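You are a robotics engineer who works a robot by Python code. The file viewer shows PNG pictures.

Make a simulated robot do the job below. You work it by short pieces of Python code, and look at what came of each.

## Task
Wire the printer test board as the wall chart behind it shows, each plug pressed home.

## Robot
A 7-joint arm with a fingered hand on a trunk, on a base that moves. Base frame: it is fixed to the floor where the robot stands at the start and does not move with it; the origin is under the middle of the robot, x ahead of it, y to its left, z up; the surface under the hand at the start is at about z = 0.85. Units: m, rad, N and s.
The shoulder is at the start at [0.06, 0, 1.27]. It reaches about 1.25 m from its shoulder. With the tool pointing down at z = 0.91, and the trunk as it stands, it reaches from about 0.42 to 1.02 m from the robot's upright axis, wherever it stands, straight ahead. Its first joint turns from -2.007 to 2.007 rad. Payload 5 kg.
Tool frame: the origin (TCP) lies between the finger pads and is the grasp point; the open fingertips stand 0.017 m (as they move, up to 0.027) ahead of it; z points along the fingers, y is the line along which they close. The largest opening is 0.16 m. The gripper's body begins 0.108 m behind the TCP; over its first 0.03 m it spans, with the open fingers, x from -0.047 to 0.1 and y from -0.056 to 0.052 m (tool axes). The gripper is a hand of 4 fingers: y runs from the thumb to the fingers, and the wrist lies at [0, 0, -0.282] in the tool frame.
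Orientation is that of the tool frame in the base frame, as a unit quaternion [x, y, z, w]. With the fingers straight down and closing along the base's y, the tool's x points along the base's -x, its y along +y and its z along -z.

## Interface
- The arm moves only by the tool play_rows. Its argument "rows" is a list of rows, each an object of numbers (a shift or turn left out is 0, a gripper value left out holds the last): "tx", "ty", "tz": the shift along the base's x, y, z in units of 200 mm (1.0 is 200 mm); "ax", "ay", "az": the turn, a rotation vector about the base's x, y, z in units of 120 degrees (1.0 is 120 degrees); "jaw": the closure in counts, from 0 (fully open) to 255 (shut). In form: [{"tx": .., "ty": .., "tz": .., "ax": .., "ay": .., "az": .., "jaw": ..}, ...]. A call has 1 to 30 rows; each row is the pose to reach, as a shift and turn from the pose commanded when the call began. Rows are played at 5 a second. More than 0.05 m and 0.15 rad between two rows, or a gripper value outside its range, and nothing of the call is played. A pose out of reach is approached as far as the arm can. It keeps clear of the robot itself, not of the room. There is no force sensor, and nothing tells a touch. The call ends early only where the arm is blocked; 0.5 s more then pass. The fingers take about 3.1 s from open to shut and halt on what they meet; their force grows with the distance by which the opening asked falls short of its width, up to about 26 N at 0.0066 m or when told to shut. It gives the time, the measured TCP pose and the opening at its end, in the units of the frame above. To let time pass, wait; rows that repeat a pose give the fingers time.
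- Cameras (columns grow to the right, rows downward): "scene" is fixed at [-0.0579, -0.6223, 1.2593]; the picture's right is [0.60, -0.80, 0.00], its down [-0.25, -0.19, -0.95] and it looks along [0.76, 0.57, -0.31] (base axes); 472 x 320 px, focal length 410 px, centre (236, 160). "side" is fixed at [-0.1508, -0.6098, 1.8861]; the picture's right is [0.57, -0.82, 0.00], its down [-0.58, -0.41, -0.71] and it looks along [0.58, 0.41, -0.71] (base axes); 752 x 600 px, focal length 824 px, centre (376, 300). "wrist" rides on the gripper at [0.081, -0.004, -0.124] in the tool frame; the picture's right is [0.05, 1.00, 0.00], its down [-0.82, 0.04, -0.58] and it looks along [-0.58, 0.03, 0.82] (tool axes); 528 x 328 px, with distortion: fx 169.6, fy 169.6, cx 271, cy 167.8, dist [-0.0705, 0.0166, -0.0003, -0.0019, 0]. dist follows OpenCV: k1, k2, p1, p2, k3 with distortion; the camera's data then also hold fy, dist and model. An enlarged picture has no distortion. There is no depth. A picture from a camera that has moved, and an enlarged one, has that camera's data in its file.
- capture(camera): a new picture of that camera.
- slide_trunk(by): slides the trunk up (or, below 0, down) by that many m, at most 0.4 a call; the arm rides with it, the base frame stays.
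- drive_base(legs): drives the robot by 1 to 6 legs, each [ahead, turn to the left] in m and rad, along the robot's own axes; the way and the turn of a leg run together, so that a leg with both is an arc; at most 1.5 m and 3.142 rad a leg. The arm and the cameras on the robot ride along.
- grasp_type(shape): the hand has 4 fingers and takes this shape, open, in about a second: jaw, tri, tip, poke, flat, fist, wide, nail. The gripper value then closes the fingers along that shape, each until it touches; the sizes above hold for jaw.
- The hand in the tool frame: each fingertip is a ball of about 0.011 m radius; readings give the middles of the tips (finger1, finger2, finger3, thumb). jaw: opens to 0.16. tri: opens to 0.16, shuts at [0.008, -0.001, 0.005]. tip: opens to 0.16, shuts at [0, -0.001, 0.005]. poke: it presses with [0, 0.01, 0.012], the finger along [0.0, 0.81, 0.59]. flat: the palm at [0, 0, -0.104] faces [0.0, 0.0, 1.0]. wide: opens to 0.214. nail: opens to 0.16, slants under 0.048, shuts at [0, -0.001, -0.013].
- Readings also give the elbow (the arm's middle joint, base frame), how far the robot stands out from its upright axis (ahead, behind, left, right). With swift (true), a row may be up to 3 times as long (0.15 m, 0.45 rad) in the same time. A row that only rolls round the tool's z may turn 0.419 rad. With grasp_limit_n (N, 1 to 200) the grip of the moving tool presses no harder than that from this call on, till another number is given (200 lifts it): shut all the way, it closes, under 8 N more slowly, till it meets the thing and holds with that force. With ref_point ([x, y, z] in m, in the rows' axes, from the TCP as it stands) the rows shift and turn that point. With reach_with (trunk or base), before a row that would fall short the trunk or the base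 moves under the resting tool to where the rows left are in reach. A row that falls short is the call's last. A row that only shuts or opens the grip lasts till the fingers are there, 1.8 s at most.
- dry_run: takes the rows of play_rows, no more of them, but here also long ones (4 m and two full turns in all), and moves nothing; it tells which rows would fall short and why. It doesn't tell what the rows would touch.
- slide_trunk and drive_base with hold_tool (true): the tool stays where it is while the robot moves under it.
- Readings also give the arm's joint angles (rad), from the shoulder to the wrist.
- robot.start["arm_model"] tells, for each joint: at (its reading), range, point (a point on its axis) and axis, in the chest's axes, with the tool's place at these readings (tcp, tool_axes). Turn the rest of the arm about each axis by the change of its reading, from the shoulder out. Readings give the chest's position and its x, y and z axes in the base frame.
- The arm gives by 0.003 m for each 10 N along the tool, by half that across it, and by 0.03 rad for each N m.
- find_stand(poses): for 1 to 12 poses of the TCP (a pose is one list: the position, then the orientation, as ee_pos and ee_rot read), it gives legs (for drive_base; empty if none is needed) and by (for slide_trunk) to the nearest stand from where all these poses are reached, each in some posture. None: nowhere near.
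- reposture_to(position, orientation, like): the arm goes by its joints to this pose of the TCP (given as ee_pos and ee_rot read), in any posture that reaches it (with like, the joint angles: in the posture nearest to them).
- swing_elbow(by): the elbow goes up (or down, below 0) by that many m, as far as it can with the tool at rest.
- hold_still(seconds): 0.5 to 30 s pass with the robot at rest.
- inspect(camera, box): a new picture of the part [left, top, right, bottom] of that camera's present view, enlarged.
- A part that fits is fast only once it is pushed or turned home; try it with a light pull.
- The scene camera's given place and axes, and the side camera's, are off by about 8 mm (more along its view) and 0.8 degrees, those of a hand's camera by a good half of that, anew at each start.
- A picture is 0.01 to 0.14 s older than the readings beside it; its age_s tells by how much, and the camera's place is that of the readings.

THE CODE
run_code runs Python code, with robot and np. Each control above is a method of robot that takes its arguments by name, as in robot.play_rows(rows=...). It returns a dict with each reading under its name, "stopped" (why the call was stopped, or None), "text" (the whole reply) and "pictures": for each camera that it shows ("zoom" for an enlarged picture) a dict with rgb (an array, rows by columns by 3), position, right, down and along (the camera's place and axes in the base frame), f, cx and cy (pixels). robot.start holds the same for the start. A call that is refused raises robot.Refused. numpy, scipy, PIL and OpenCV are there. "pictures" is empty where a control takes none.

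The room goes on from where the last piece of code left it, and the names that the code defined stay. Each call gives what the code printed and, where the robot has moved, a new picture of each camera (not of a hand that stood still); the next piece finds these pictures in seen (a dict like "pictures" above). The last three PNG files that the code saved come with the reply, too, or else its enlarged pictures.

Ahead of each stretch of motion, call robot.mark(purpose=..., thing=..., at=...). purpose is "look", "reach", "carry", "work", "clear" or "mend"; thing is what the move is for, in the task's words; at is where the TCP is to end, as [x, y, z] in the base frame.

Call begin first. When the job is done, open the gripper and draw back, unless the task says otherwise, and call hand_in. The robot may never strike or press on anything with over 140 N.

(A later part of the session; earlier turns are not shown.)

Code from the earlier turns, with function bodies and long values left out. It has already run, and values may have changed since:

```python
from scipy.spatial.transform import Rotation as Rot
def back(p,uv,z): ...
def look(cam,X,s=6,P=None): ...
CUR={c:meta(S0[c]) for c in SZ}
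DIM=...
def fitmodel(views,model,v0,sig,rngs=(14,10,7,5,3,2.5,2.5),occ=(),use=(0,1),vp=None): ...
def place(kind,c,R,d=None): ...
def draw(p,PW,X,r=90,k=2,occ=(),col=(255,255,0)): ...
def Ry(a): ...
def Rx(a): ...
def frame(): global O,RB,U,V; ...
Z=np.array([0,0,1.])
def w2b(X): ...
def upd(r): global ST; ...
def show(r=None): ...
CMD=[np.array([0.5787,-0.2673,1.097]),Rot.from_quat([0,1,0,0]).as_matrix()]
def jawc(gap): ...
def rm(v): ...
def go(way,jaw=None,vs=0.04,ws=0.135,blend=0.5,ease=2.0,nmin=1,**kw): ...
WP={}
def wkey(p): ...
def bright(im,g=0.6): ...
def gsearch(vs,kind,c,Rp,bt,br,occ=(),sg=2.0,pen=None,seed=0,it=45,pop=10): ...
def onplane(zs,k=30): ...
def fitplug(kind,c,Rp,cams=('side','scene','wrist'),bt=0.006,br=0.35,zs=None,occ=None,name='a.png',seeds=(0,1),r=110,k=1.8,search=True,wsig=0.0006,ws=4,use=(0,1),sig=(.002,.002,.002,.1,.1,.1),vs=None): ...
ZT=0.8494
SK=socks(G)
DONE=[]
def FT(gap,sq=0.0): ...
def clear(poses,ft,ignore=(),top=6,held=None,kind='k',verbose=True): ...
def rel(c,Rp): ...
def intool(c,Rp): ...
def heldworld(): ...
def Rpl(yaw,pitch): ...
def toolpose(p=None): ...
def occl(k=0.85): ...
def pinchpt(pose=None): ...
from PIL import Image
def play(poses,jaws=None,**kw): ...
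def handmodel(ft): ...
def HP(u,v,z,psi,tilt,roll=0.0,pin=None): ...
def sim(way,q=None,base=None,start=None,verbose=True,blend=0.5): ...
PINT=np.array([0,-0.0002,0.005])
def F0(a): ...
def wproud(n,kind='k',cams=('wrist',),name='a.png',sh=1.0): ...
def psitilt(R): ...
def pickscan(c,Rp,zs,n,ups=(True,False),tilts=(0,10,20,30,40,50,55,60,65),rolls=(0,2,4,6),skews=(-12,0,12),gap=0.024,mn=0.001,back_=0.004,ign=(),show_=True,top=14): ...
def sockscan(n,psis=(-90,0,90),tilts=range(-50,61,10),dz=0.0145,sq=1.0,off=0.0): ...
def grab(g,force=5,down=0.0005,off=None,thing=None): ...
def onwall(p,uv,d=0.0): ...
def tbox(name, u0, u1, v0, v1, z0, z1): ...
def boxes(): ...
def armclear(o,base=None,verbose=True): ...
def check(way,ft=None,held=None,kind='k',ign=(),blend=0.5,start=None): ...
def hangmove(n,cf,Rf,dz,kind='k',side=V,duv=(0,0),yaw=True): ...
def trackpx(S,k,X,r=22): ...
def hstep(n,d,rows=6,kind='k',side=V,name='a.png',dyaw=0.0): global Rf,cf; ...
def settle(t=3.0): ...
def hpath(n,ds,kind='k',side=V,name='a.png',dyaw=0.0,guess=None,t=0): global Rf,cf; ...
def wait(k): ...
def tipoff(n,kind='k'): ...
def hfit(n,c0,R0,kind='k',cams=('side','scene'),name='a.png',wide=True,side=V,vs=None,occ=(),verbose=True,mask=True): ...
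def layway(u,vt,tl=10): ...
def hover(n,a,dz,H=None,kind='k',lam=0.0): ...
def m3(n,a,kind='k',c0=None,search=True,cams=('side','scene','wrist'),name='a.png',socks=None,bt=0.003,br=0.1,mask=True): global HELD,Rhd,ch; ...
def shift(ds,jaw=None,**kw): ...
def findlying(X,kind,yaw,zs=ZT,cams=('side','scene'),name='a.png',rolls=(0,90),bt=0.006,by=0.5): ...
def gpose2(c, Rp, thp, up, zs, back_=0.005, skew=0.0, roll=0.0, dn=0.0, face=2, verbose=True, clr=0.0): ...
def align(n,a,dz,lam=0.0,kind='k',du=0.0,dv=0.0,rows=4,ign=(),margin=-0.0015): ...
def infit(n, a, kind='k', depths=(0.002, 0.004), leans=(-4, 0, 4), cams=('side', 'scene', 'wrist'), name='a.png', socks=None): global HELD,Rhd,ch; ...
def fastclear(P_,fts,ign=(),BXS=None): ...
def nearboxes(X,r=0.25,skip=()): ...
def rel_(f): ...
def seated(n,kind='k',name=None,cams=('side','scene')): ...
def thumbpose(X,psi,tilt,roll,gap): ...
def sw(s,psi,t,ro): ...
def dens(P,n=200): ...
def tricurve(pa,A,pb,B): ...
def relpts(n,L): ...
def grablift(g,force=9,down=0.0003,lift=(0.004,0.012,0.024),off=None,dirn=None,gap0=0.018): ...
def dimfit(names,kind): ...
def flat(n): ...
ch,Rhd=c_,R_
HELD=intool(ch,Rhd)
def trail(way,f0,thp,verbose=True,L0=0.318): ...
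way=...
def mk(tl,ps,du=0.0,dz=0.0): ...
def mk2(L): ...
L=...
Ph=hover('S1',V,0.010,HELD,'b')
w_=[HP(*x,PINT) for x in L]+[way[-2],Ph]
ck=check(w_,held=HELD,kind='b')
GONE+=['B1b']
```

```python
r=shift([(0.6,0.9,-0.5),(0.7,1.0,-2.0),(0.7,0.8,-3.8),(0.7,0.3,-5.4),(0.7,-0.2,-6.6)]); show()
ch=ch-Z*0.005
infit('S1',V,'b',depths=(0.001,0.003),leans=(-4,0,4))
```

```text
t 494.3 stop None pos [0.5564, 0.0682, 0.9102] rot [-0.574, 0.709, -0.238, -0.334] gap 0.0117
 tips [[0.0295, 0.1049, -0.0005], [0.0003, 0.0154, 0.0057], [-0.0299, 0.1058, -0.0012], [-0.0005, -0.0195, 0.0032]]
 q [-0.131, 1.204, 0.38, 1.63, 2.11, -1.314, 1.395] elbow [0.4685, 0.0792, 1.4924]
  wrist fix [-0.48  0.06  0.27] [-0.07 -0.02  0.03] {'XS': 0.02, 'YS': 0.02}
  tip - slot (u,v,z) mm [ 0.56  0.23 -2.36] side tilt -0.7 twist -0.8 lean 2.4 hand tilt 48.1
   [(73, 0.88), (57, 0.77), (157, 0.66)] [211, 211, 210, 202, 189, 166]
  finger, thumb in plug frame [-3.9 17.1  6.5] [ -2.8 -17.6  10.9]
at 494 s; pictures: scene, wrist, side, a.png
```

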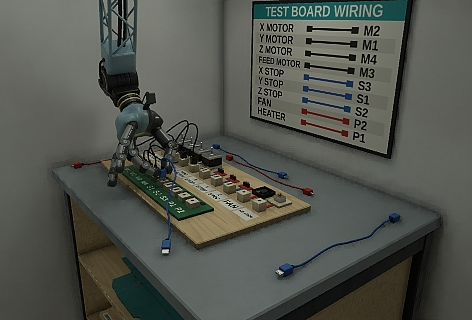

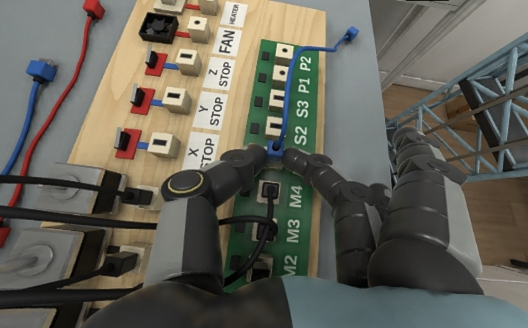

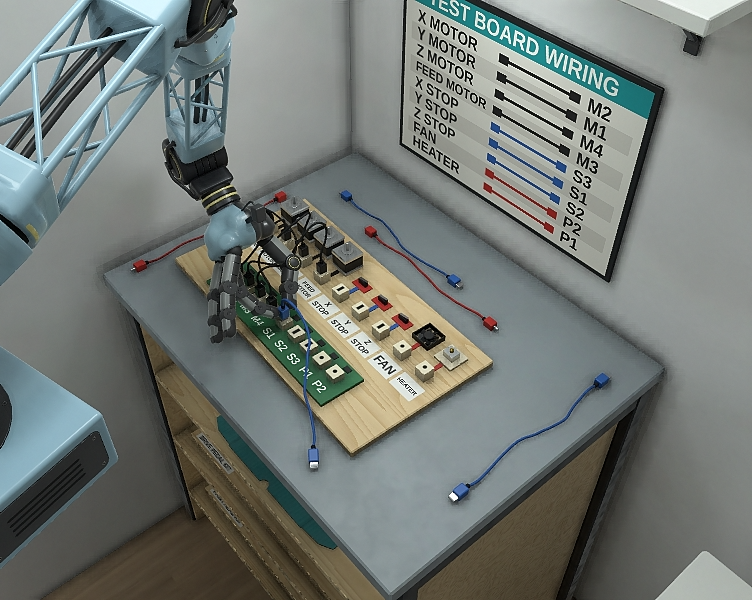

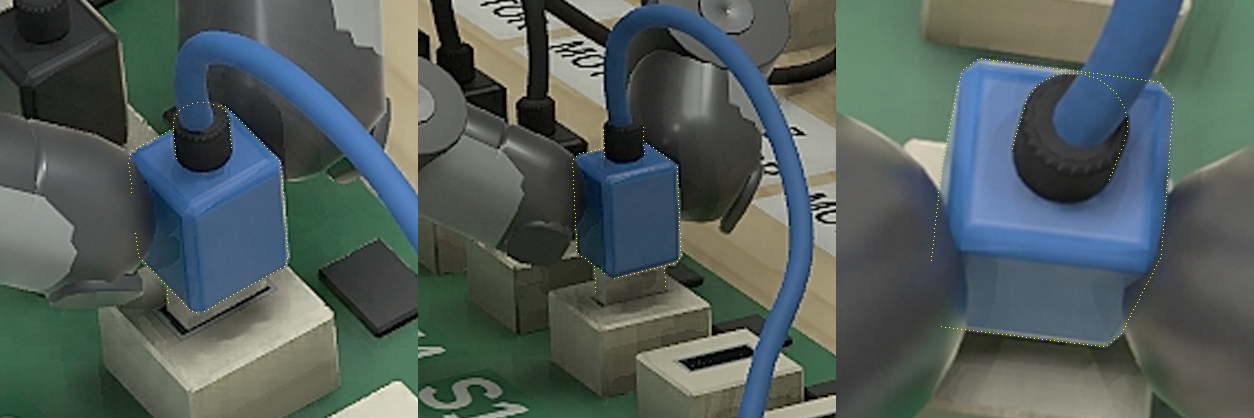

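```python
robot.mark(purpose='work',thing='press blue plug into S1',at=(CMD[0]-Z*0.010).tolist())
r=shift([(-0.2,0.3,-0.8),(-0.3,0.3,-2.2),(-0.3,0.1,-4),(-0.3,-0.2,-5.8),(-0.3,-0.4,-7)],255,grasp_limit_n=13); show()
infit('S1',V,'b',depths=(0.005,0.007),leans=(-4,0,4))
clear([toolpose()],np.array(ST['fingertips']),top=5)
```

```text
t 495.7 stop None pos [0.5556, 0.0682, 0.9049] rot [-0.574, 0.709, -0.238, -0.333] gap 0.0129
 tips [[0.0294, 0.0957, 0.0047], [-0.0005, 0.0134, 0.0049], [-0.0295, 0.095, 0.0042], [-0.0001, -0.0182, 0.0033]]
 q [-0.133, 1.213, 0.377, 1.625, 2.107, -1.311, 1.4] elbow [0.4692, 0.0805, 1.4882]
  wrist fix [-0.81  0.61 -0.19] [-0.05 -0.08 -0.05] {'XS': 0.0, 'YS': 0.01}
  tip - slot (u,v,z) mm [ 0.09  0.14 -6.68] side tilt -1.5 twist -1.1 lean 0.8 hand tilt 48.1
   [(70, 0.94), (48, 0.96), (140, 0.71)] [211, 211, 211, 207, 197, 84]
  finger, thumb in plug frame [-3.3 14.9  7.5] [ -2.4 -16.6  10.1]
  clearance mm: fingernail/sockS1 3.8@0, thumb/sockS1 3.9@0, finger/sockS1 5.7@0, thumb/plugM4 6.4@0, thumbDIP/plugM4 7.3@0 of 1
at 496 s; pictures: scene, wrist, side, a.png
```

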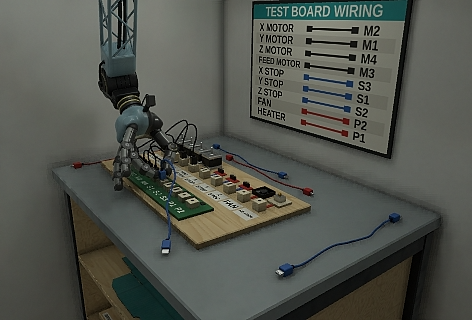

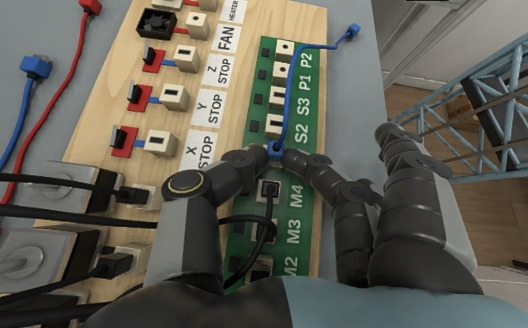

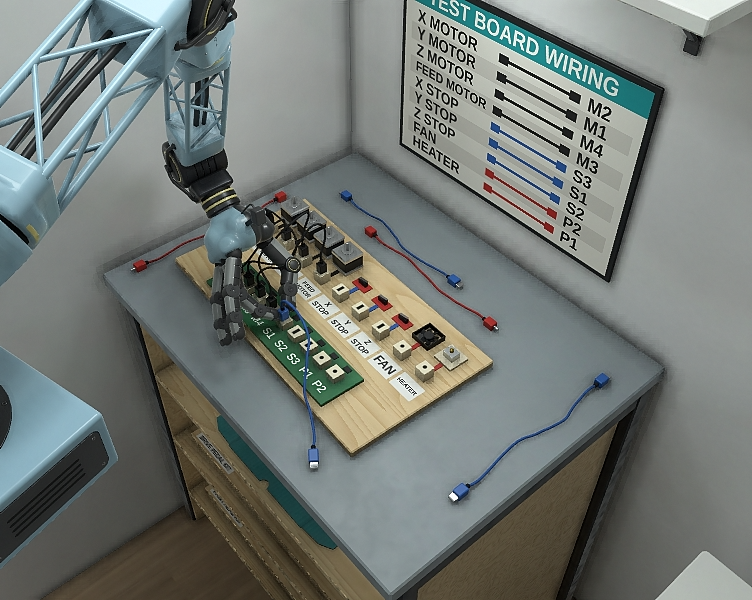

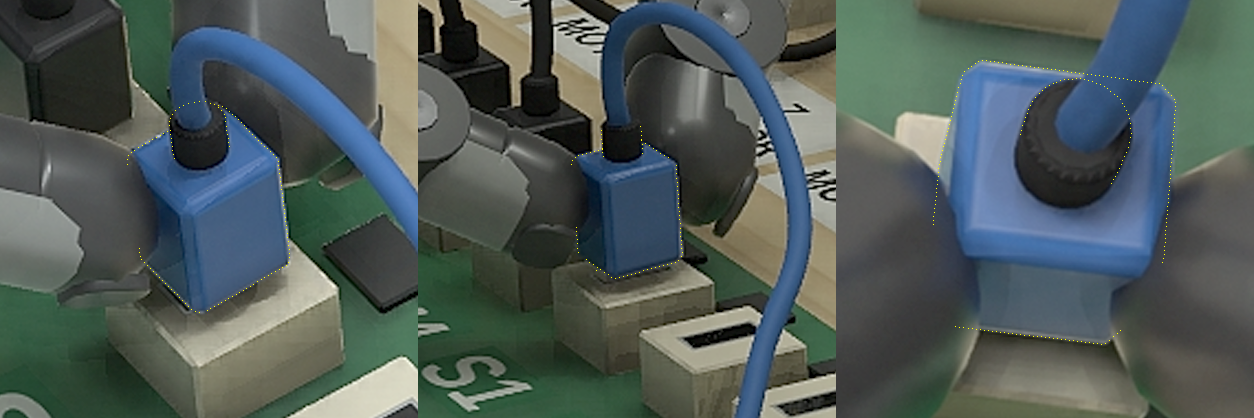

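```python
r=shift([(0.3,0,-1.0),(0.6,-0.1,-2.5),(0.8,-0.3,-4),(0.9,-0.4,-5.2),(0.9,-0.5,-5.8)],255,grasp_limit_n=17); show()
infit('S1',V,'b',depths=(0.008,0.009),leans=(-2,0,2))
clear([toolpose()],np.array(ST['fingertips']),top=5); h,im=seated('S1','b')
```

```text
t 496.8 stop None pos [0.5569, 0.0687, 0.9016] rot [-0.573, 0.709, -0.238, -0.335] gap 0.0126
 tips [[0.0294, 0.0957, 0.0047], [-0.0005, 0.0134, 0.0049], [-0.0304, 0.0935, 0.0047], [-0.0001, -0.0182, 0.0033]]
 q [-0.134, 1.222, 0.377, 1.618, 2.105, -1.312, 1.398] elbow [0.4671, 0.0783, 1.4851]
  wrist fix [0.04 0.14 0.51] [-0.03  0.03 -0.02] {'XS': 0.01, 'YS': 0.01}
  tip - slot (u,v,z) mm [-0.01  0.02 -9.28] side tilt -0.2 twist -0.5 lean -0.2 hand tilt 48.1
   [(70, 0.87), (46, 0.83), (143, 0.64)] [190, 190, 189, 189, 189, 188]
  finger, thumb in plug frame [-2.8 14.8  7.3] [ -2.5 -16.7  10.3]
  clearance mm: thumb/sockS1 1.3@0, fingernail/sockS1 2.3@0, finger/sockS1 2.7@0, thumb/plugM4 6.7@0, thumb/sockM4 7.5@0 of 1
  S1   proud -0.3 mm, foot off [ 0.1 -0. ], top leans u -0.6 v 0.3 deg [(68, 0.9), (48, 0.94)]
at 497 s; pictures: scene, wrist, side, a.png
```

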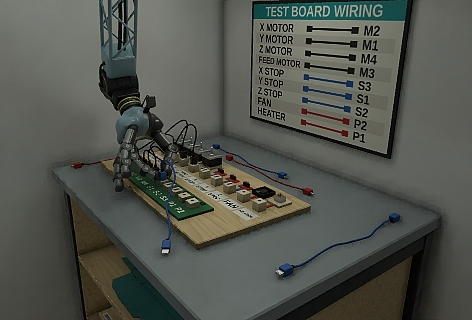

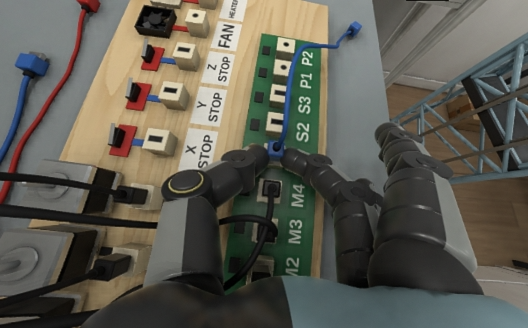

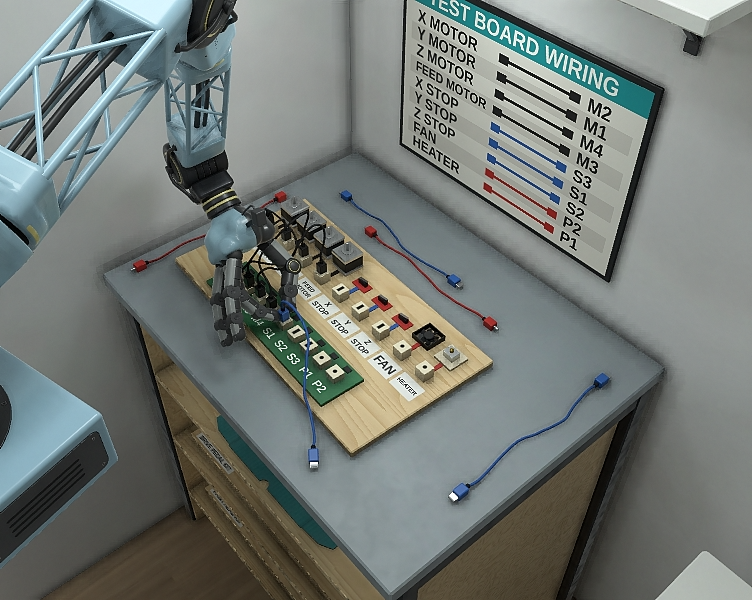

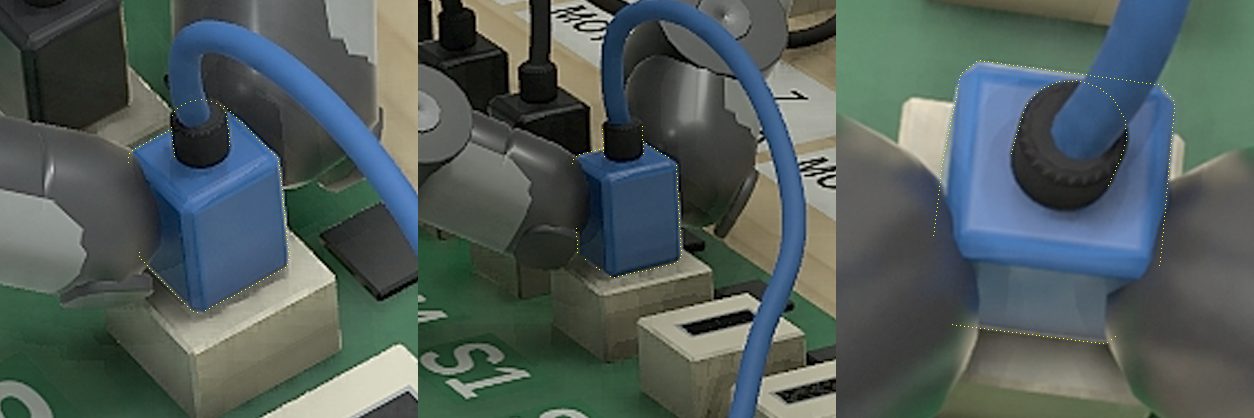

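```python
def lightpull(n,kind,up=0.007,dv=0.0,du=0.0):
    robot.mark(purpose='work',thing='light pull on the %s plug'%n,at=(CMD[0]+Z*up).tolist())
    p1,R0=CMD[0].copy(),CMD[1].copy()
    play([(p1+Z*up*f+(V*dv+U*du)*min(1,f*1.5),R0) for f in(0.33,0.55,0.8,1)],255,grasp_limit_n=2); show()
    h,im=seated(n,kind); Image.fromarray(im).save('a.png')
    if h<0.0005 and n not in DONE: DONE.append(n)
lightpull('S1','b',0.007,0.001)
def freeend(px,kind,yaw,name='b.png'):
    p=dict(CUR['side']); p['cam']='side'; X=back(p,px,ZT+0.010); occ=occl(); vs=[look(cm,X,6) for cm in ('side','scene')]; res=[]
    for ro in (0,90):
        c,R,s=gsearch(vs,kind,X,Rpl(yaw,12)@Rx(np.radians(ro)),(0.008,0.008,0.003),(0.5,0.5 if ro else 0.25,0.25 if ro else 0.5),occ,pen=onplane(ZT),it=35)
        c,R=fitplug(kind,c,R,vs=vs,search=False,occ=occ,name=None,use=(0,1,2)); res.append((s,c,R)); print('  roll0',ro,round(s,3))
    s,c,R=max(res,key=lambda x:x[0]); return fitplug(kind,c,R,vs=vs,search=False,occ=occ,name=name,r=110,k=2.4,use=(0,1,2))
cF,RF=freeend((313,455),'b',-125)
```

```text
t 498.1 stop None pos [0.5574, 0.0673, 0.904] rot [-0.574, 0.71, -0.237, -0.333] gap 0.0115
 tips [[0.0305, 0.108, -0.0022], [0.0005, 0.0159, 0.0053], [-0.0306, 0.1085, -0.0019], [0.0003, -0.0193, 0.0039]]
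 q [-0.133, 1.215, 0.377, 1.623, 2.107, -1.311, 1.396] elbow [0.472, 0.0815, 1.489]
  S1   proud -0.3 mm, foot off [ 0.1 -0.3], top leans u 0.6 v -0.5 deg [(69, 0.94), (52, 0.85)]
uvz [-0.108  -0.2369  0.8581] yaw(board),pitch,roll [-123.3   11.6   -2.1] low 0.8493 wcam [0. 0. 0.] sd [0.14 0.13 0.2 ] [0.6 0.7 0.3] [(125, 0.85), (83, 0.83)] 1s
  roll0 0 0.677
uvz [-0.1118 -0.2429  0.8617] yaw(board),pitch,roll [-123.2   15.5   83.1] low 0.8514 wcam [0. 0. 0.] sd [0.25 0.23 0.29] [0.6 0.6 1.7] [(126, 0.44), (90, 0.46)] 1s
  roll0 90 0.377
uvz [-0.108  -0.2369  0.8581] yaw(board),pitch,roll [-123.3   11.6   -2.1] low 0.8493 wcam [0. 0. 0.] sd [0.14 0.13 0.2 ] [0.6 0.7 0.3] [(125, 0.85), (83, 0.83)] 1s
at 498 s; pictures: scene, wrist, side, a.png, b.png
```

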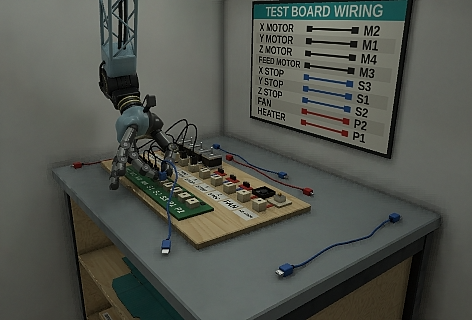

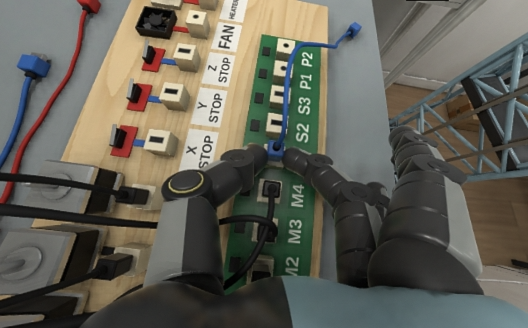

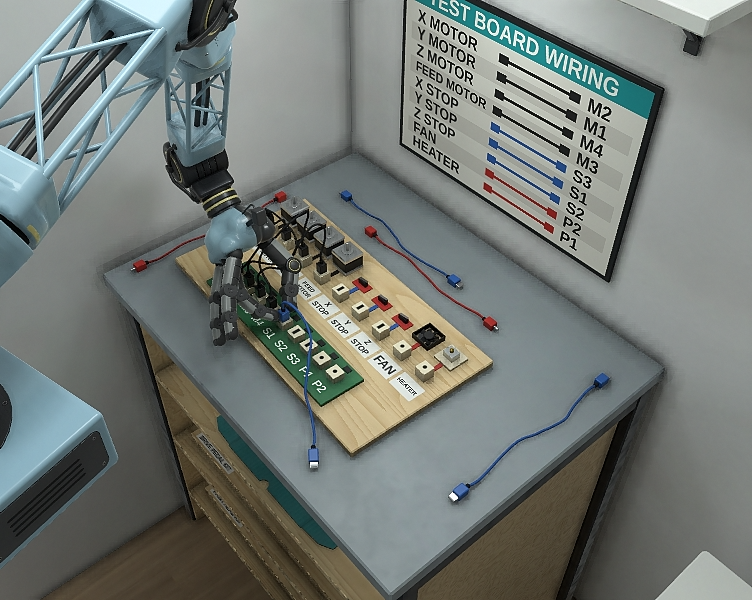

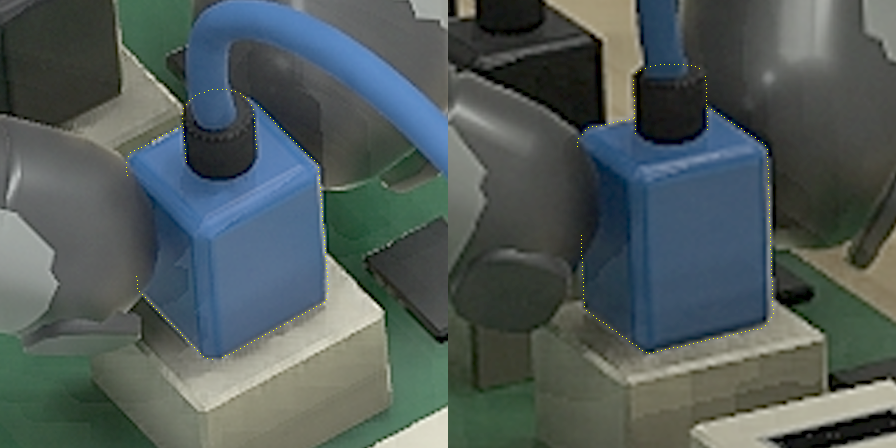

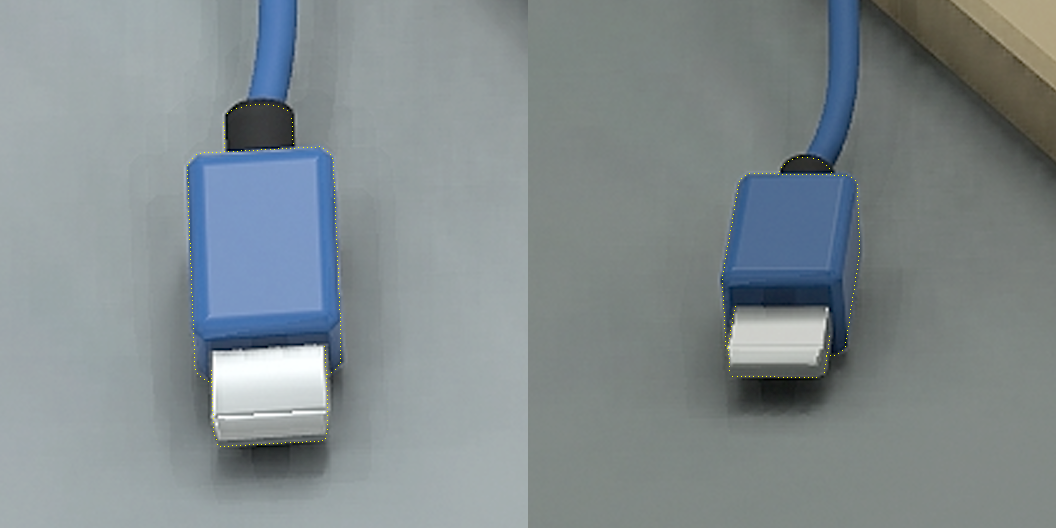

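```python
def gscan(c,R,n,kind,thps=(55,60,65,70),rolls=(0,2,4),bk=0.005,zs=ZT,a=None,gap=0.025,surf='table',up=True):
    for thp in thps:
        for ro in rolls:
            g=gpose2(c,R,thp,up,zs,bk,0,ro,verbose=False); BX=[b for b in nearboxes(c,0.3)]
            names,C,Rr=handmodel(FT(gap)); X=C@g[1].T+g[0]; act=np.array([m in('finger','thumb','fingernail','thumbnail') for m in names]); W=[]
            for bn,cb,Rb,h in BX:
                q=np.abs((X-cb)@Rb)-h; dd=np.linalg.norm(np.maximum(q,0),axis=-1)+np.minimum(q.max(-1),0)-Rr
                if bn==surf: dd=np.where(act,9,dd)
                j=dd.argmin(); W.append((dd[j],names[j]+'/'+bn))
            W.sort(); H=(g[1].T@(c-g[0]),g[1].T@R); pp=R.T@(g[0]+g[1]@PINT-c)
            P_=hover(n,V if a is None else a,-DIM[kind][3],H,kind); w2=fastclear(P_,[handmodel(FT(0.0095,1)),handmodel(FT(0.022))],BXS=nearboxes(SK[n],0.3))
            print(thp,ro,'off-axis %.1f'%(abs(pp[2])*1e3),np.round(psitilt(g[1])),['%s %.1f'%(w[1],w[0]*1e3) for w in W[:2]],'| sock',np.round(psitilt(P_[1])),'%s %.1f'%(w2[1],w2[0]*1e3))
gscan(cF,RF,'YS','b')
```

```text
55 0 off-axis 5.9 [-123.   43.    2.] ['thumbDIP/board -0.0', 'thumbDIP/table 12.8'] | sock [ 90. -35.  -0.] fingernail/sockYS 2.7
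55 2 off-axis 7.0 [-123.   43.    4.] ['thumbDIP/board -0.6', 'thumbDIP/table 12.5'] | sock [ 92. -35.   0.] fingernail/sockYS 2.9
55 4 off-axis 8.0 [-123.   43.    6.] ['thumbDIP/board -1.2', 'thumbDIP/table 12.2'] | sock [ 94. -35.   1.] fingernail/sockYS 3.1
60 0 off-axis 5.6 [-123.   48.    2.] ['thumbDIP/board -1.9', 'idleDIP/table 9.2'] | sock [ 90. -30.   0.] fingernail/sockYS 2.7
60 2 off-axis 6.7 [-123.   48.    4.] ['thumbDIP/board -2.5', 'thumbDIP/table 10.9'] | sock [ 92. -30.   0.] fingernail/sockYS 2.9
60 4 off-axis 7.7 [-123.   48.    6.] ['thumbDIP/board -3.1', 'thumbDIP/table 10.6'] | sock [ 94. -30.   1.] fingernail/sockYS 3.0
65 0 off-axis 5.1 [-123.   53.    2.] ['thumbDIP/board -3.9', 'idleDIP/table 4.6'] | sock [ 90. -25.  -0.] fingernail/sockYS 2.7
65 2 off-axis 6.2 [-123.   53.    4.] ['thumbDIP/board -4.5', 'thumbDIP/table 9.2'] | sock [ 92. -25.   0.] fingernail/sockYS 2.8
65 4 off-axis 7.3 [-123.   53.    6.] ['thumbDIP/board -5.0', 'thumbDIP/table 8.9'] | sock [ 94. -25.   1.] fingernail/sockYS 2.9
70 0 off-axis 4.6 [-123.   58.    2.] ['thumbDIP/board -5.3', 'idleDIP/table 0.0'] | sock [ 90. -20.   0.] fingernail/sockYS 2.7
70 2 off-axis 5.7 [-123.   58.    4.] ['thumbDIP/board -5.1', 'palm/sockP2 1.0'] | sock [ 92. -20.   0.] fingernail/sockYS 2.8
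70 4 off-axis 6.8 [-123.   58.    6.] ['thumbDIP/board -4.8', 'palm/sockP2 0.7'] | sock [ 94. -20.   1.] fingernail/sockYS 2.8
at 498 s; pictures: none, as the robot has not moved
```

```python
gscan(cF,RF,'YS','b',thps=(52,56,60,64),rolls=(-2,-4,-6),gap=0.023)
names,C,Rr=handmodel(FT(0.023)); print([(n,(c*1e3).round(0).tolist(),round(r*1e3)) for n,c,r in zip(names,C,Rr) if n.startswith('thumbD') or n.startswith('thumbn')])
```

```text
52 -2 off-axis 5.4 [-123.   40.    0.] ['thumbDIP/board 1.9', 'fingerDIP/table 11.3'] | sock [ 88. -38.  -0.] fingernail/sockYS 2.5
52 -4 off-axis 6.2 [-123.   40.   -2.] ['thumbDIP/board 4.3', 'idleDIP/table 9.4'] | sock [ 86. -38.  -1.] fingernail/sockYS 2.2
52 -6 off-axis 7.0 [-123.   40.   -4.] ['thumbDIP/board 6.3', 'idleDIP/table 6.7'] | sock [ 84. -38.  -1.] fingernail/sockYS 1.9
56 -2 off-axis 5.0 [-123.   44.    0.] ['thumbDIP/board 0.3', 'idleDIP/table 8.4'] | sock [ 88. -34.  -0.] fingernail/sockYS 2.5
56 -4 off-axis 5.8 [-123.   44.   -2.] ['thumbDIP/board 2.7', 'idleDIP/table 5.7'] | sock [ 86. -34.  -1.] fingernail/sockYS 2.2
56 -6 off-axis 6.7 [-123.   44.   -4.] ['idleDIP/table 3.0', 'thumbDIP/board 5.2'] | sock [ 84. -34.  -1.] fingernail/sockYS 2.0
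60 -2 off-axis 4.7 [-123.   48.    0.] ['thumbDIP/board -1.2', 'idleDIP/table 4.8'] | sock [ 88. -30.  -0.] fingernail/sockYS 2.5
60 -4 off-axis 5.4 [-123.   48.   -2.] ['thumbDIP/board 1.1', 'idleDIP/table 1.9'] | sock [ 86. -30.  -1.] fingernail/sockYS 2.3
60 -6 off-axis 6.2 [-123.   48.   -4.] ['idleDIP/table -0.8', 'thumbDIP/board 3.5'] | sock [ 84. -30.  -1.] fingernail/sockYS 2.1
64 -2 off-axis 4.4 [-123.   52.    0.] ['thumbDIP/board -2.8', 'idleDIP/table 1.1'] | sock [ 88. -26.  -0.] fingernail/sockYS 2.5
64 -4 off-axis 4.9 [-123.   52.   -2.] ['idleDIP/table -1.9', 'thumbDIP/board -0.7'] | sock [ 86. -26.  -1.] fingernail/sockYS 2.3
64 -6 off-axis 5.7 [-123.   52.   -4.] ['idleDIP/table -4.5', 'thumbDIP/board 1.8'] | sock [ 84. -26.  -1.] fingernail/sockYS 2.2
[('thumbnail', [-7.0, -30.0, 17.0], 1), ('thumbDIP', [-11.0, -23.0, -18.0], 1), ('thumbDIP', [-11.0, -27.0, -9.0], 1), ('thumbDIP', [-11.0, -37.0, -5.0], 1), ('thumbDIP', [-11.0, -46.0, -9.0], 1), ('thumbDIP', [-11.0, -50.0, -18.0], 1), ('thumbDIP', [-11.0, -46.0, -28.0], 1), ('thumbDIP', [-11.0, -37.0, -32.0], 1), ('thumbDIP', [-11.0, -27.0, -28.0], 1), ('thumbnail', [7.0, -30.0, 17.0], 1), ('thumbDIP', [11.0, -23.0, -18.0], 1), ('thumbDIP', [11.0, -27.0, -9.0], 1), ('thumbDIP', [11.0, -37.0, -5.0], 1), ('thumbDIP', [11.0, -46.0, -9.0], 1), ('thumbDIP', [11.0, -50.0, -18.0], 1), ('thumbDIP', [11.0, -46.0, -28.0], 1), ('thumbDIP', [11.0, -37.0, -32.0], 1), ('thumbDIP', [11.0, -27.0, -28.0], 1)]
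at 498 s; pictures: none, as the robot has not moved
```

```python
gF=gpose2(cF,RF,59,True,ZT,0.005,0,-4); pre=(gF[0]+Z*0.022,gF[1])
H=(gF[1].T@(cF-gF[0]),gF[1].T@RF); P_=hover('YS',V,-0.009,H,'b'); clear([P_],FT(0.0095,1),top=6)
uu,vv,zz=w2b(pinchpt(CMD)); ps0,t0,r0=psitilt(CMD[1])
way=[HP(uu,vv-0.003,zz+0.035,ps0,t0-1,r0,PINT),HP(-0.03,-0.07,0.965,-99,46,0,PINT),HP(-0.09,-0.205,0.925,-119,47,-1.5,PINT),pre]
ck=check(way,FT(0.024)); print(ck); assert ck[0]>0 and ck[2]
robot.mark(purpose='clear',thing='S1 plug',at=way[0][0].tolist())
st=(CMD[0].copy(),CMD[1].copy())
play([st,(st[0]+Z*0.0015,st[1])],jawc(0.024),grasp_limit_n=20)
robot.mark(purpose='reach',thing='free plug of the S1 blue lead',at=gF[0].tolist())
r=go(way,jawc(0.024),vs=0.028,ws=0.11); show()
cF2,RF2=fitplug('b',cF,RF,cams=('side','scene','wrist'),search=False,occ=occl(),name='b.png',r=110,k=2.4,use=(0,1,2))
```

```text
pinch 15.1 over surface, 5.5 off axis psi,tilt,roll [-122.8   47.3   -1.9]
  clearance mm: fingernail/sockYS 2.3@0, finger/sockYS 4.2@0, thumb/sockYS 4.8@0, idle/board 9.1@0, thumbnail/sockYS 10.0@0, fingerDIP/switchYS 13.9@0 of 1
  clearance mm: thumb/plugS1 3.4@0, finger/plugS1 5.8@0, thumb/stubS1 7.2@4, finger/stubS1 10.1@2, thumb/sockS1 10.1@0, thumb/plugM4 12.9@0 of 53
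  cables: ['K2 palm 6@0', 'K3 thumbprox -14@9', 'K4 thumbprox -12@10']
  sim end [ 0.21  1.13  0.24  1.95  2.24 -1.04  1.73] err 0.0000 margin j4 0.61 maxstep 0.04 elbow Vt 0.03..0.19
  arm clearance mm: wristj/leftwall 71@0, elbow/shelf 132@15, wristj/board 156@15 of 16
  dry 8 rows: every row is in reach
(0.0034, 0.0714, True)
t 502.7 stop None pos [0.387, -0.133, 0.8909] rot [-0.307, 0.861, -0.152, -0.375] gap 0.0259
 tips [[0.0303, 0.1218, -0.0119], [-0.0002, 0.0223, 0.0062], [-0.0302, 0.123, -0.0132], [0.0003, -0.0253, 0.0042]]
 q [0.204, 1.131, 0.243, 1.948, 2.243, -1.047, 1.721] elbow [0.4559, -0.084, 1.5256]
uvz [-0.1079 -0.2371  0.8581] yaw(board),pitch,roll [-124.    11.8   -0.6] low 0.8495 wcam [-0.1  0.9  0.1] sd [0.13 0.13 0.19] [0.6 0.6 0.2] [(127, 0.79), (84, 0.82), (103, 0.92)] 2s
at 503 s; pictures: scene, wrist, side, b.png
```

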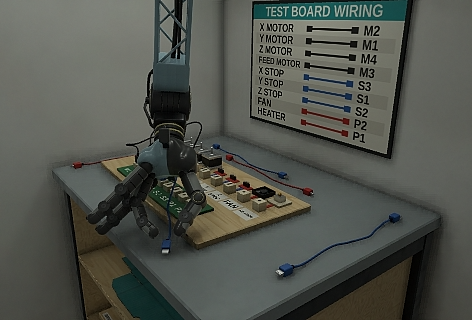

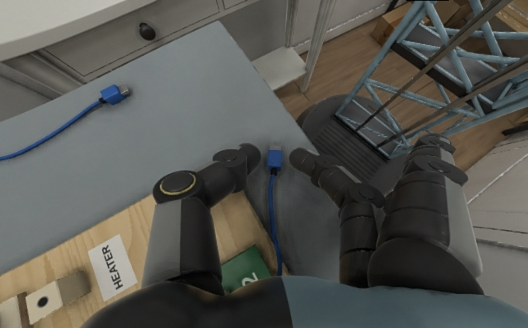

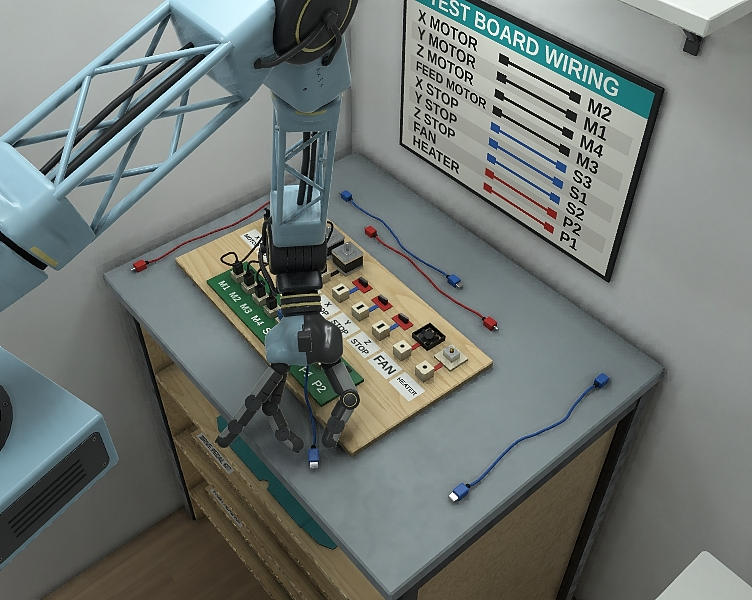

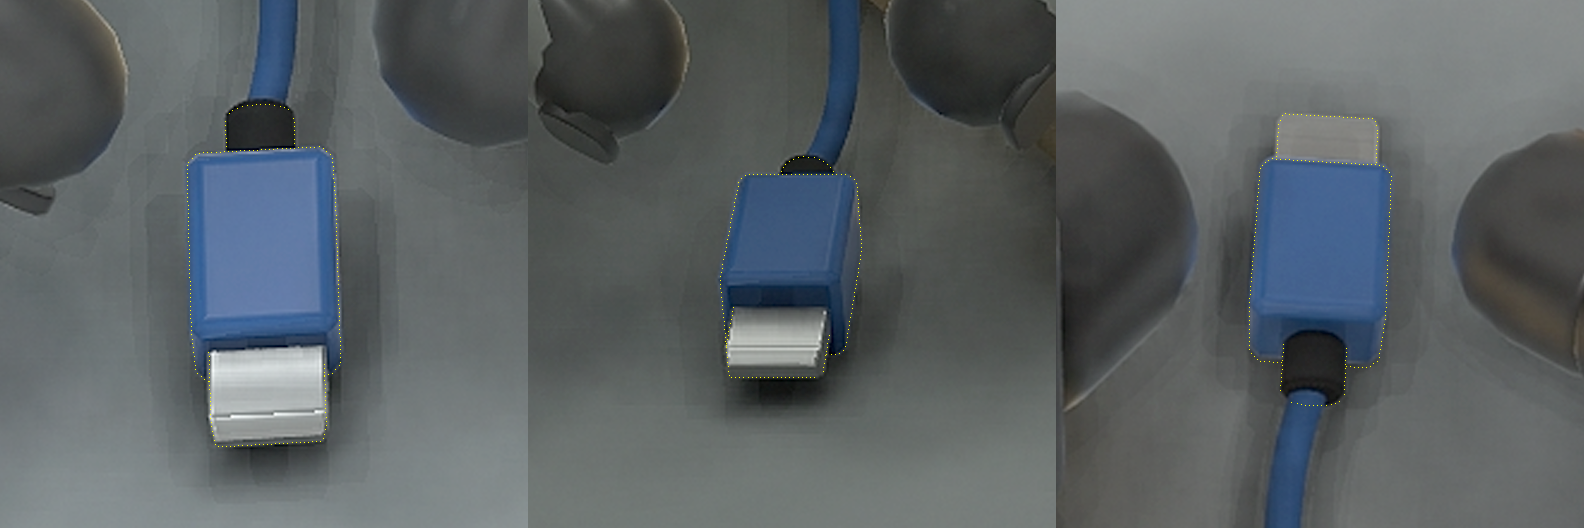

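```python
gF=gpose2(cF2,RF2,59,True,ZT,0.0045,0,-2.6); clear([gF],FT(0.025),top=4)
robot.mark(purpose='reach',thing='free plug of the S1 blue lead',at=gF[0].tolist())
HELD=(gF[1].T@(cF2-gF[0]),gF[1].T@RF2)
grablift(gF,7.5,down=0.0005)
def heldfit(kind,name='b.png'):
    global ch,Rhd,HELD
    c0,R0=heldworld(); vs=[look(cm,c0,6 if cm!='wrist' else 4) for cm in ('side','scene','wrist')]
    c,R=fitplug(kind,c0,R0,vs=vs,search=True,occ=occl(),name=None,use=(0,1,2),bt=0.003,br=0.15,seeds=(0,))
    ch,Rhd=fitplug(kind,c,R,vs=vs,search=False,occ=occl(),name=name,r=110,k=2.4,use=(0,1,2),wsig=0.001); rel(ch,Rhd); HELD=intool(ch,Rhd)
heldfit('b')
Ph=hover('YS',V,0.008,HELD,'b'); print(np.round(psitilt(Ph[1]),1))
way=[HP(-0.085,-0.215,0.945,-108,34,0,PINT),HP(-0.02,-0.185,0.98,-62,12,0,PINT),HP(0.05,-0.15,0.985,-3,-5,0,PINT),HP(0.10,-0.105,0.975,55,-18,0,PINT),(Ph[0]+Z*0.028-V*0.008,rm(Z*np.radians(-5))@Ph[1]),Ph]
print(check(way,held=HELD,kind='b'))
```

```text
pinch 15.2 over surface, 5.6 off axis psi,tilt,roll [-123.9   47.1   -2. ]
  clearance mm: fingernail/table 0.0@0, thumbDIP/board 1.8@0, thumbnail/table 2.1@0, idleDIP/table 2.5@0 of 1
  off [ 1.   0.3 -0.2]
  at grasp rel. plan [ 0.4  0.5 -0.1] in tool [-0.5 -0.  -0.4]
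t 506.3 stop None pos [0.3843, -0.1341, 0.8928] rot [-0.298, 0.867, -0.151, -0.371] gap 0.011
 tips [[0.0298, 0.1032, 0.0006], [-0.0005, 0.015, 0.0062], [-0.03, 0.1069, -0.0009], [0.0001, -0.0177, 0.0043]]
 q [0.208, 1.121, 0.241, 1.958, 2.248, -1.037, 1.733] elbow [0.4527, -0.0862, 1.533]
scores [np.float64(0.53)]
uvz [-0.1092 -0.2386  0.8838] yaw(board),pitch,roll [-122.4    5.6    1.5] low 0.8760 wcam [-0.1 -0.1  0. ] sd [0.13 0.12 0.18] [0.7 0.5 0.3] [(104, 0.67), (70, 0.64), (110, 0.65)] 6s
uvz [-0.1092 -0.2386  0.8839] yaw(board),pitch,roll [-122.4    5.6    1.6] low 0.8760 wcam [-0.1 -0.2 -0. ] sd [0.13 0.13 0.18] [0.7 0.5 0.2] [(104, 0.71), (70, 0.66), (110, 0.64)] 2s
  finger, thumb in plug frame [ -4.6 -15.9   3.2] [-5.2 16.8  5.4]
[ 89.1 -37.4   1. ]
  clearance mm: HELD/sockYS 8.0@135, fingernail/sockYS 17.7@135, idle/table 19.0@0, thumbnail/sockYS 19.3@135, thumb/sockYS 20.5@135, finger/sockYS 21.7@135 of 136
  cables: ['K3 camera -7@135', 'K4 palm -10@135']
  sim end [ 0.3   1.3   0.75  1.54  1.79 -1.43 -1.77] err 0.0000 margin j4 0.31 maxstep 0.11 elbow Vt -0.20..0.03
  arm clearance mm: fore/shelf 104@47, wristj/bracketL 171@52, wristj/leftwall 172@57 of 58
  dry 30 rows: every row is in reach
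(0.008, 0.1035, True)
at 506 s; pictures: scene, wrist, side, b.png
```

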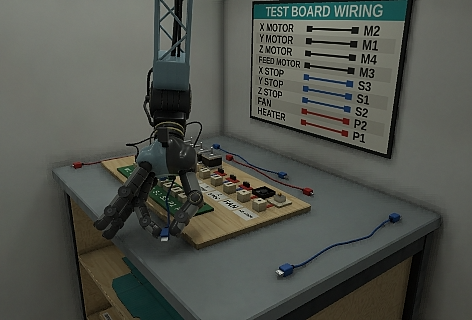

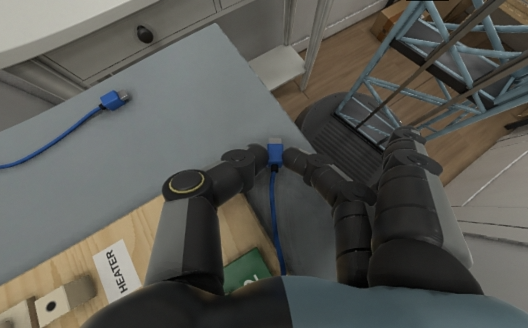

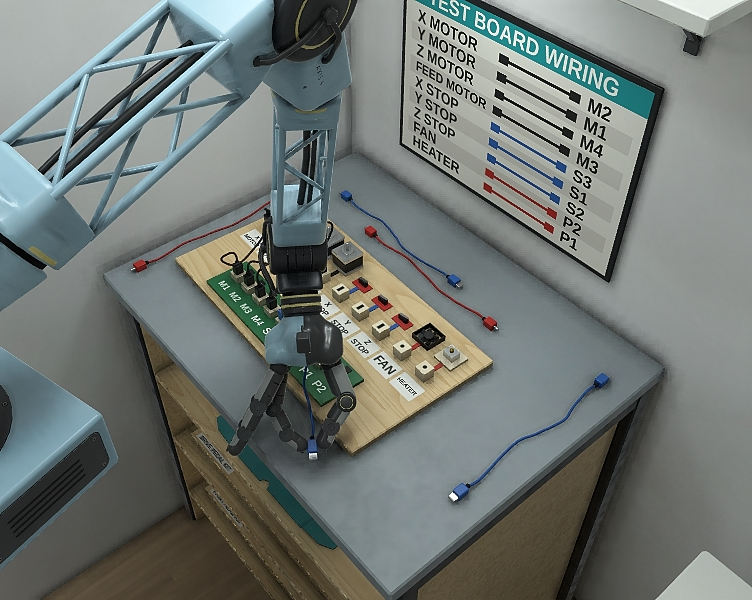

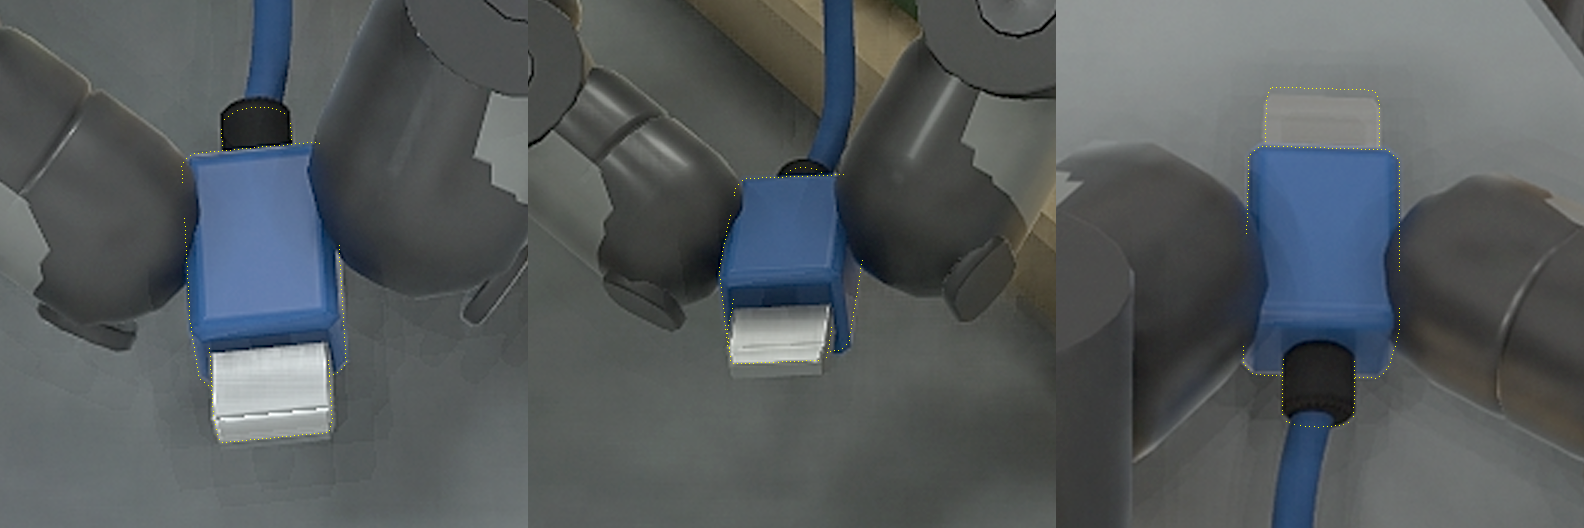

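```python
def multifit(kind,c0,R0,pits=(-5,0,5),cams=('side','scene','wrist'),name='b.png',occ=None,wsig=0.0008,ws=4,r=110,k=2.4):
    occ=occl() if occ is None else occ; vs=[look(cm,c0,6 if cm!='wrist' else ws) for cm in cams]; res=[]
    key=wkey(CUR['wrist']); w0=WP.get(key,np.zeros(6)).copy()
    for pit in pits:
        Rs=R0@Ry(np.radians(pit))
        def m(w):
            WP[key]=w0+np.r_[w[6:9],0,0,0]; return place(kind,c0+w[:3],Rs@rm(w[3:6]))
        w,sd,inl=fitmodel(vs,m,np.zeros(9),[.002,.002,.002,.1,.06,.1]+[wsig]*3,(7,5,4,3,2.5,2.5),occ=occ,use=(0,1,2))
        res.append((sum(a*b for a,b in inl),c0+w[:3],Rs@rm(w[3:6]),w,inl))
    s,c,R,w,inl=max(res,key=lambda x:x[0]); WP[key]=w0+np.r_[w[6:9],0,0,0]
    print('  uvz',w2b(c),'ypr',Rot.from_matrix(RB.T@R).as_euler('ZYX',degrees=True).round(1),inl,[int(x[0]) for x in res],'wcam',(w[6:]*1e3).round(1))
    if name: Image.fromarray(np.hstack([bright(draw(p,place(kind,c,R),c,r,k,occ),0.7) for p in vs])).save(name)
    WP[key]=w0; return c,R
ch,Rhd=multifit('b',ch,Rhd,pits=(0,4,7,10)); rel(ch,Rhd); HELD=intool(ch,Rhd)
Ph=hover('YS',V,0.008,HELD,'b'); print(np.round(psitilt(Ph[1]),1))
way[-2:]=[(Ph[0]+Z*0.028-V*0.008,rm(Z*np.radians(-5))@Ph[1]),Ph]
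```

```text
uvz [-0.1093 -0.2386  0.8839] ypr [-122.3    5.6    1.6] [(104, 0.68), (69, 0.67), (110, 0.68)] [188, 191, 189, 187] wcam [-0.1 -0.2  0.1]
  finger, thumb in plug frame [ -4.6 -15.9   3.2] [-5.1 16.8  5.4]
[ 89.1 -37.4   1.1]
at 506 s; pictures: b.png
```

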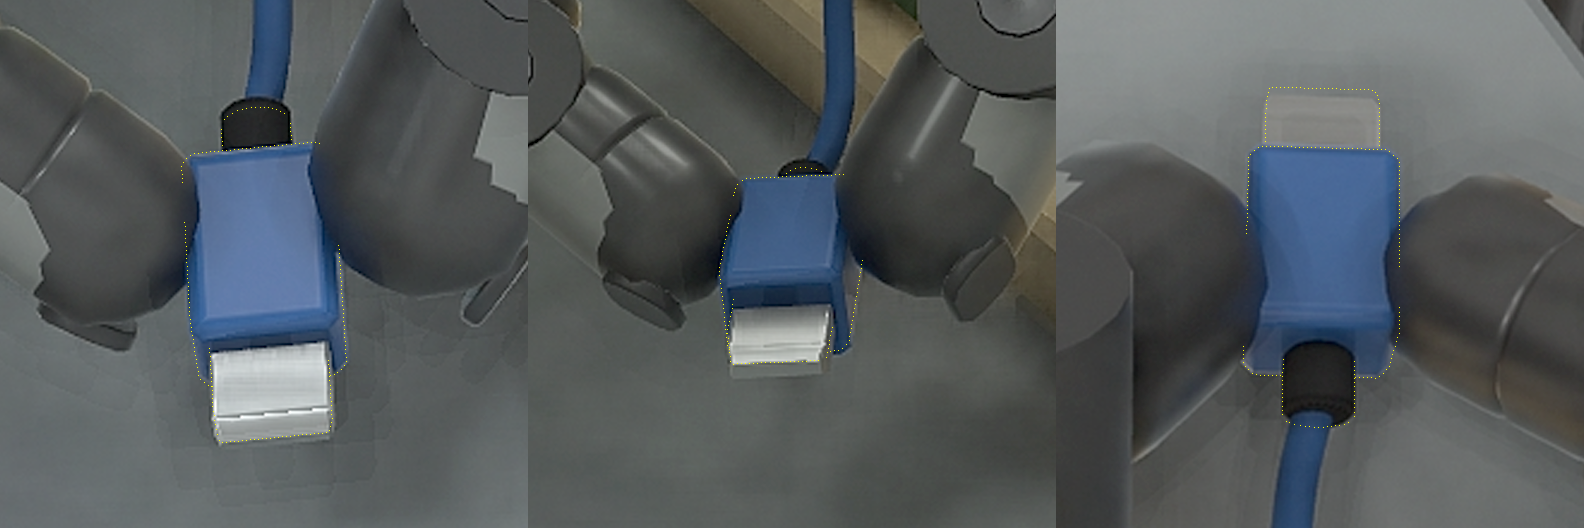

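```python
Rhd=Rhd@Ry(np.radians(5.5)); HELD=intool(ch,Rhd)
Ph=hover('YS',V,0.008,HELD,'b'); print(np.round(psitilt(Ph[1]),1))
way[-2:]=[(Ph[0]+Z*0.028-V*0.008,rm(Z*np.radians(-5))@Ph[1]),Ph]
robot.mark(purpose='carry',thing='blue lead plug to Y STOP socket',at=Ph[0].tolist())
r=go(way,255,vs=0.04,ws=0.146,grasp_limit_n=8); show()
m3('YS',V,'b')
```

```text
[ 89.  -31.9   1. ]
t 512.8 stop None pos [0.6522, -0.0249, 0.9226] rot [0.782, 0.559, -0.22, 0.165] gap 0.0111
 tips [[0.0298, 0.1032, 0.0006], [-0.0005, 0.015, 0.0062], [-0.0298, 0.0942, 0.0037], [0.0001, -0.0177, 0.0043]]
 q [0.361, 1.283, 0.789, 1.581, 1.787, -1.36, -1.782] elbow [0.4608, -0.1442, 1.464]
  wrist fix [-0.4   0.62 -0.76] [-0.02 -0.03 -0.12] {'XS': 0.01, 'S2': 0.02, 'S3': 0.01}
scores [np.float64(0.577)]
uvz [ 0.1169 -0.0569  0.9127] yaw(board),pitch,roll [ -40.3   89.8 -128.7] low 0.8937 wcam [-0. -0. -0.] sd [0.08 0.08 0.08] [0.6 0.3 0.2] [(83, 0.94), (62, 0.97), (177, 0.62)] 13s
  tip - slot (u,v,z) mm [ 0.07 -1.01  8.15] side tilt -0.1 twist 1.6 lean -0.1 hand tilt -31.9
  finger, thumb in plug frame [ -4.8 -15.9   3.4] [-5.9 16.8  4.8]
at 513 s; pictures: scene, wrist, side, a.png
```

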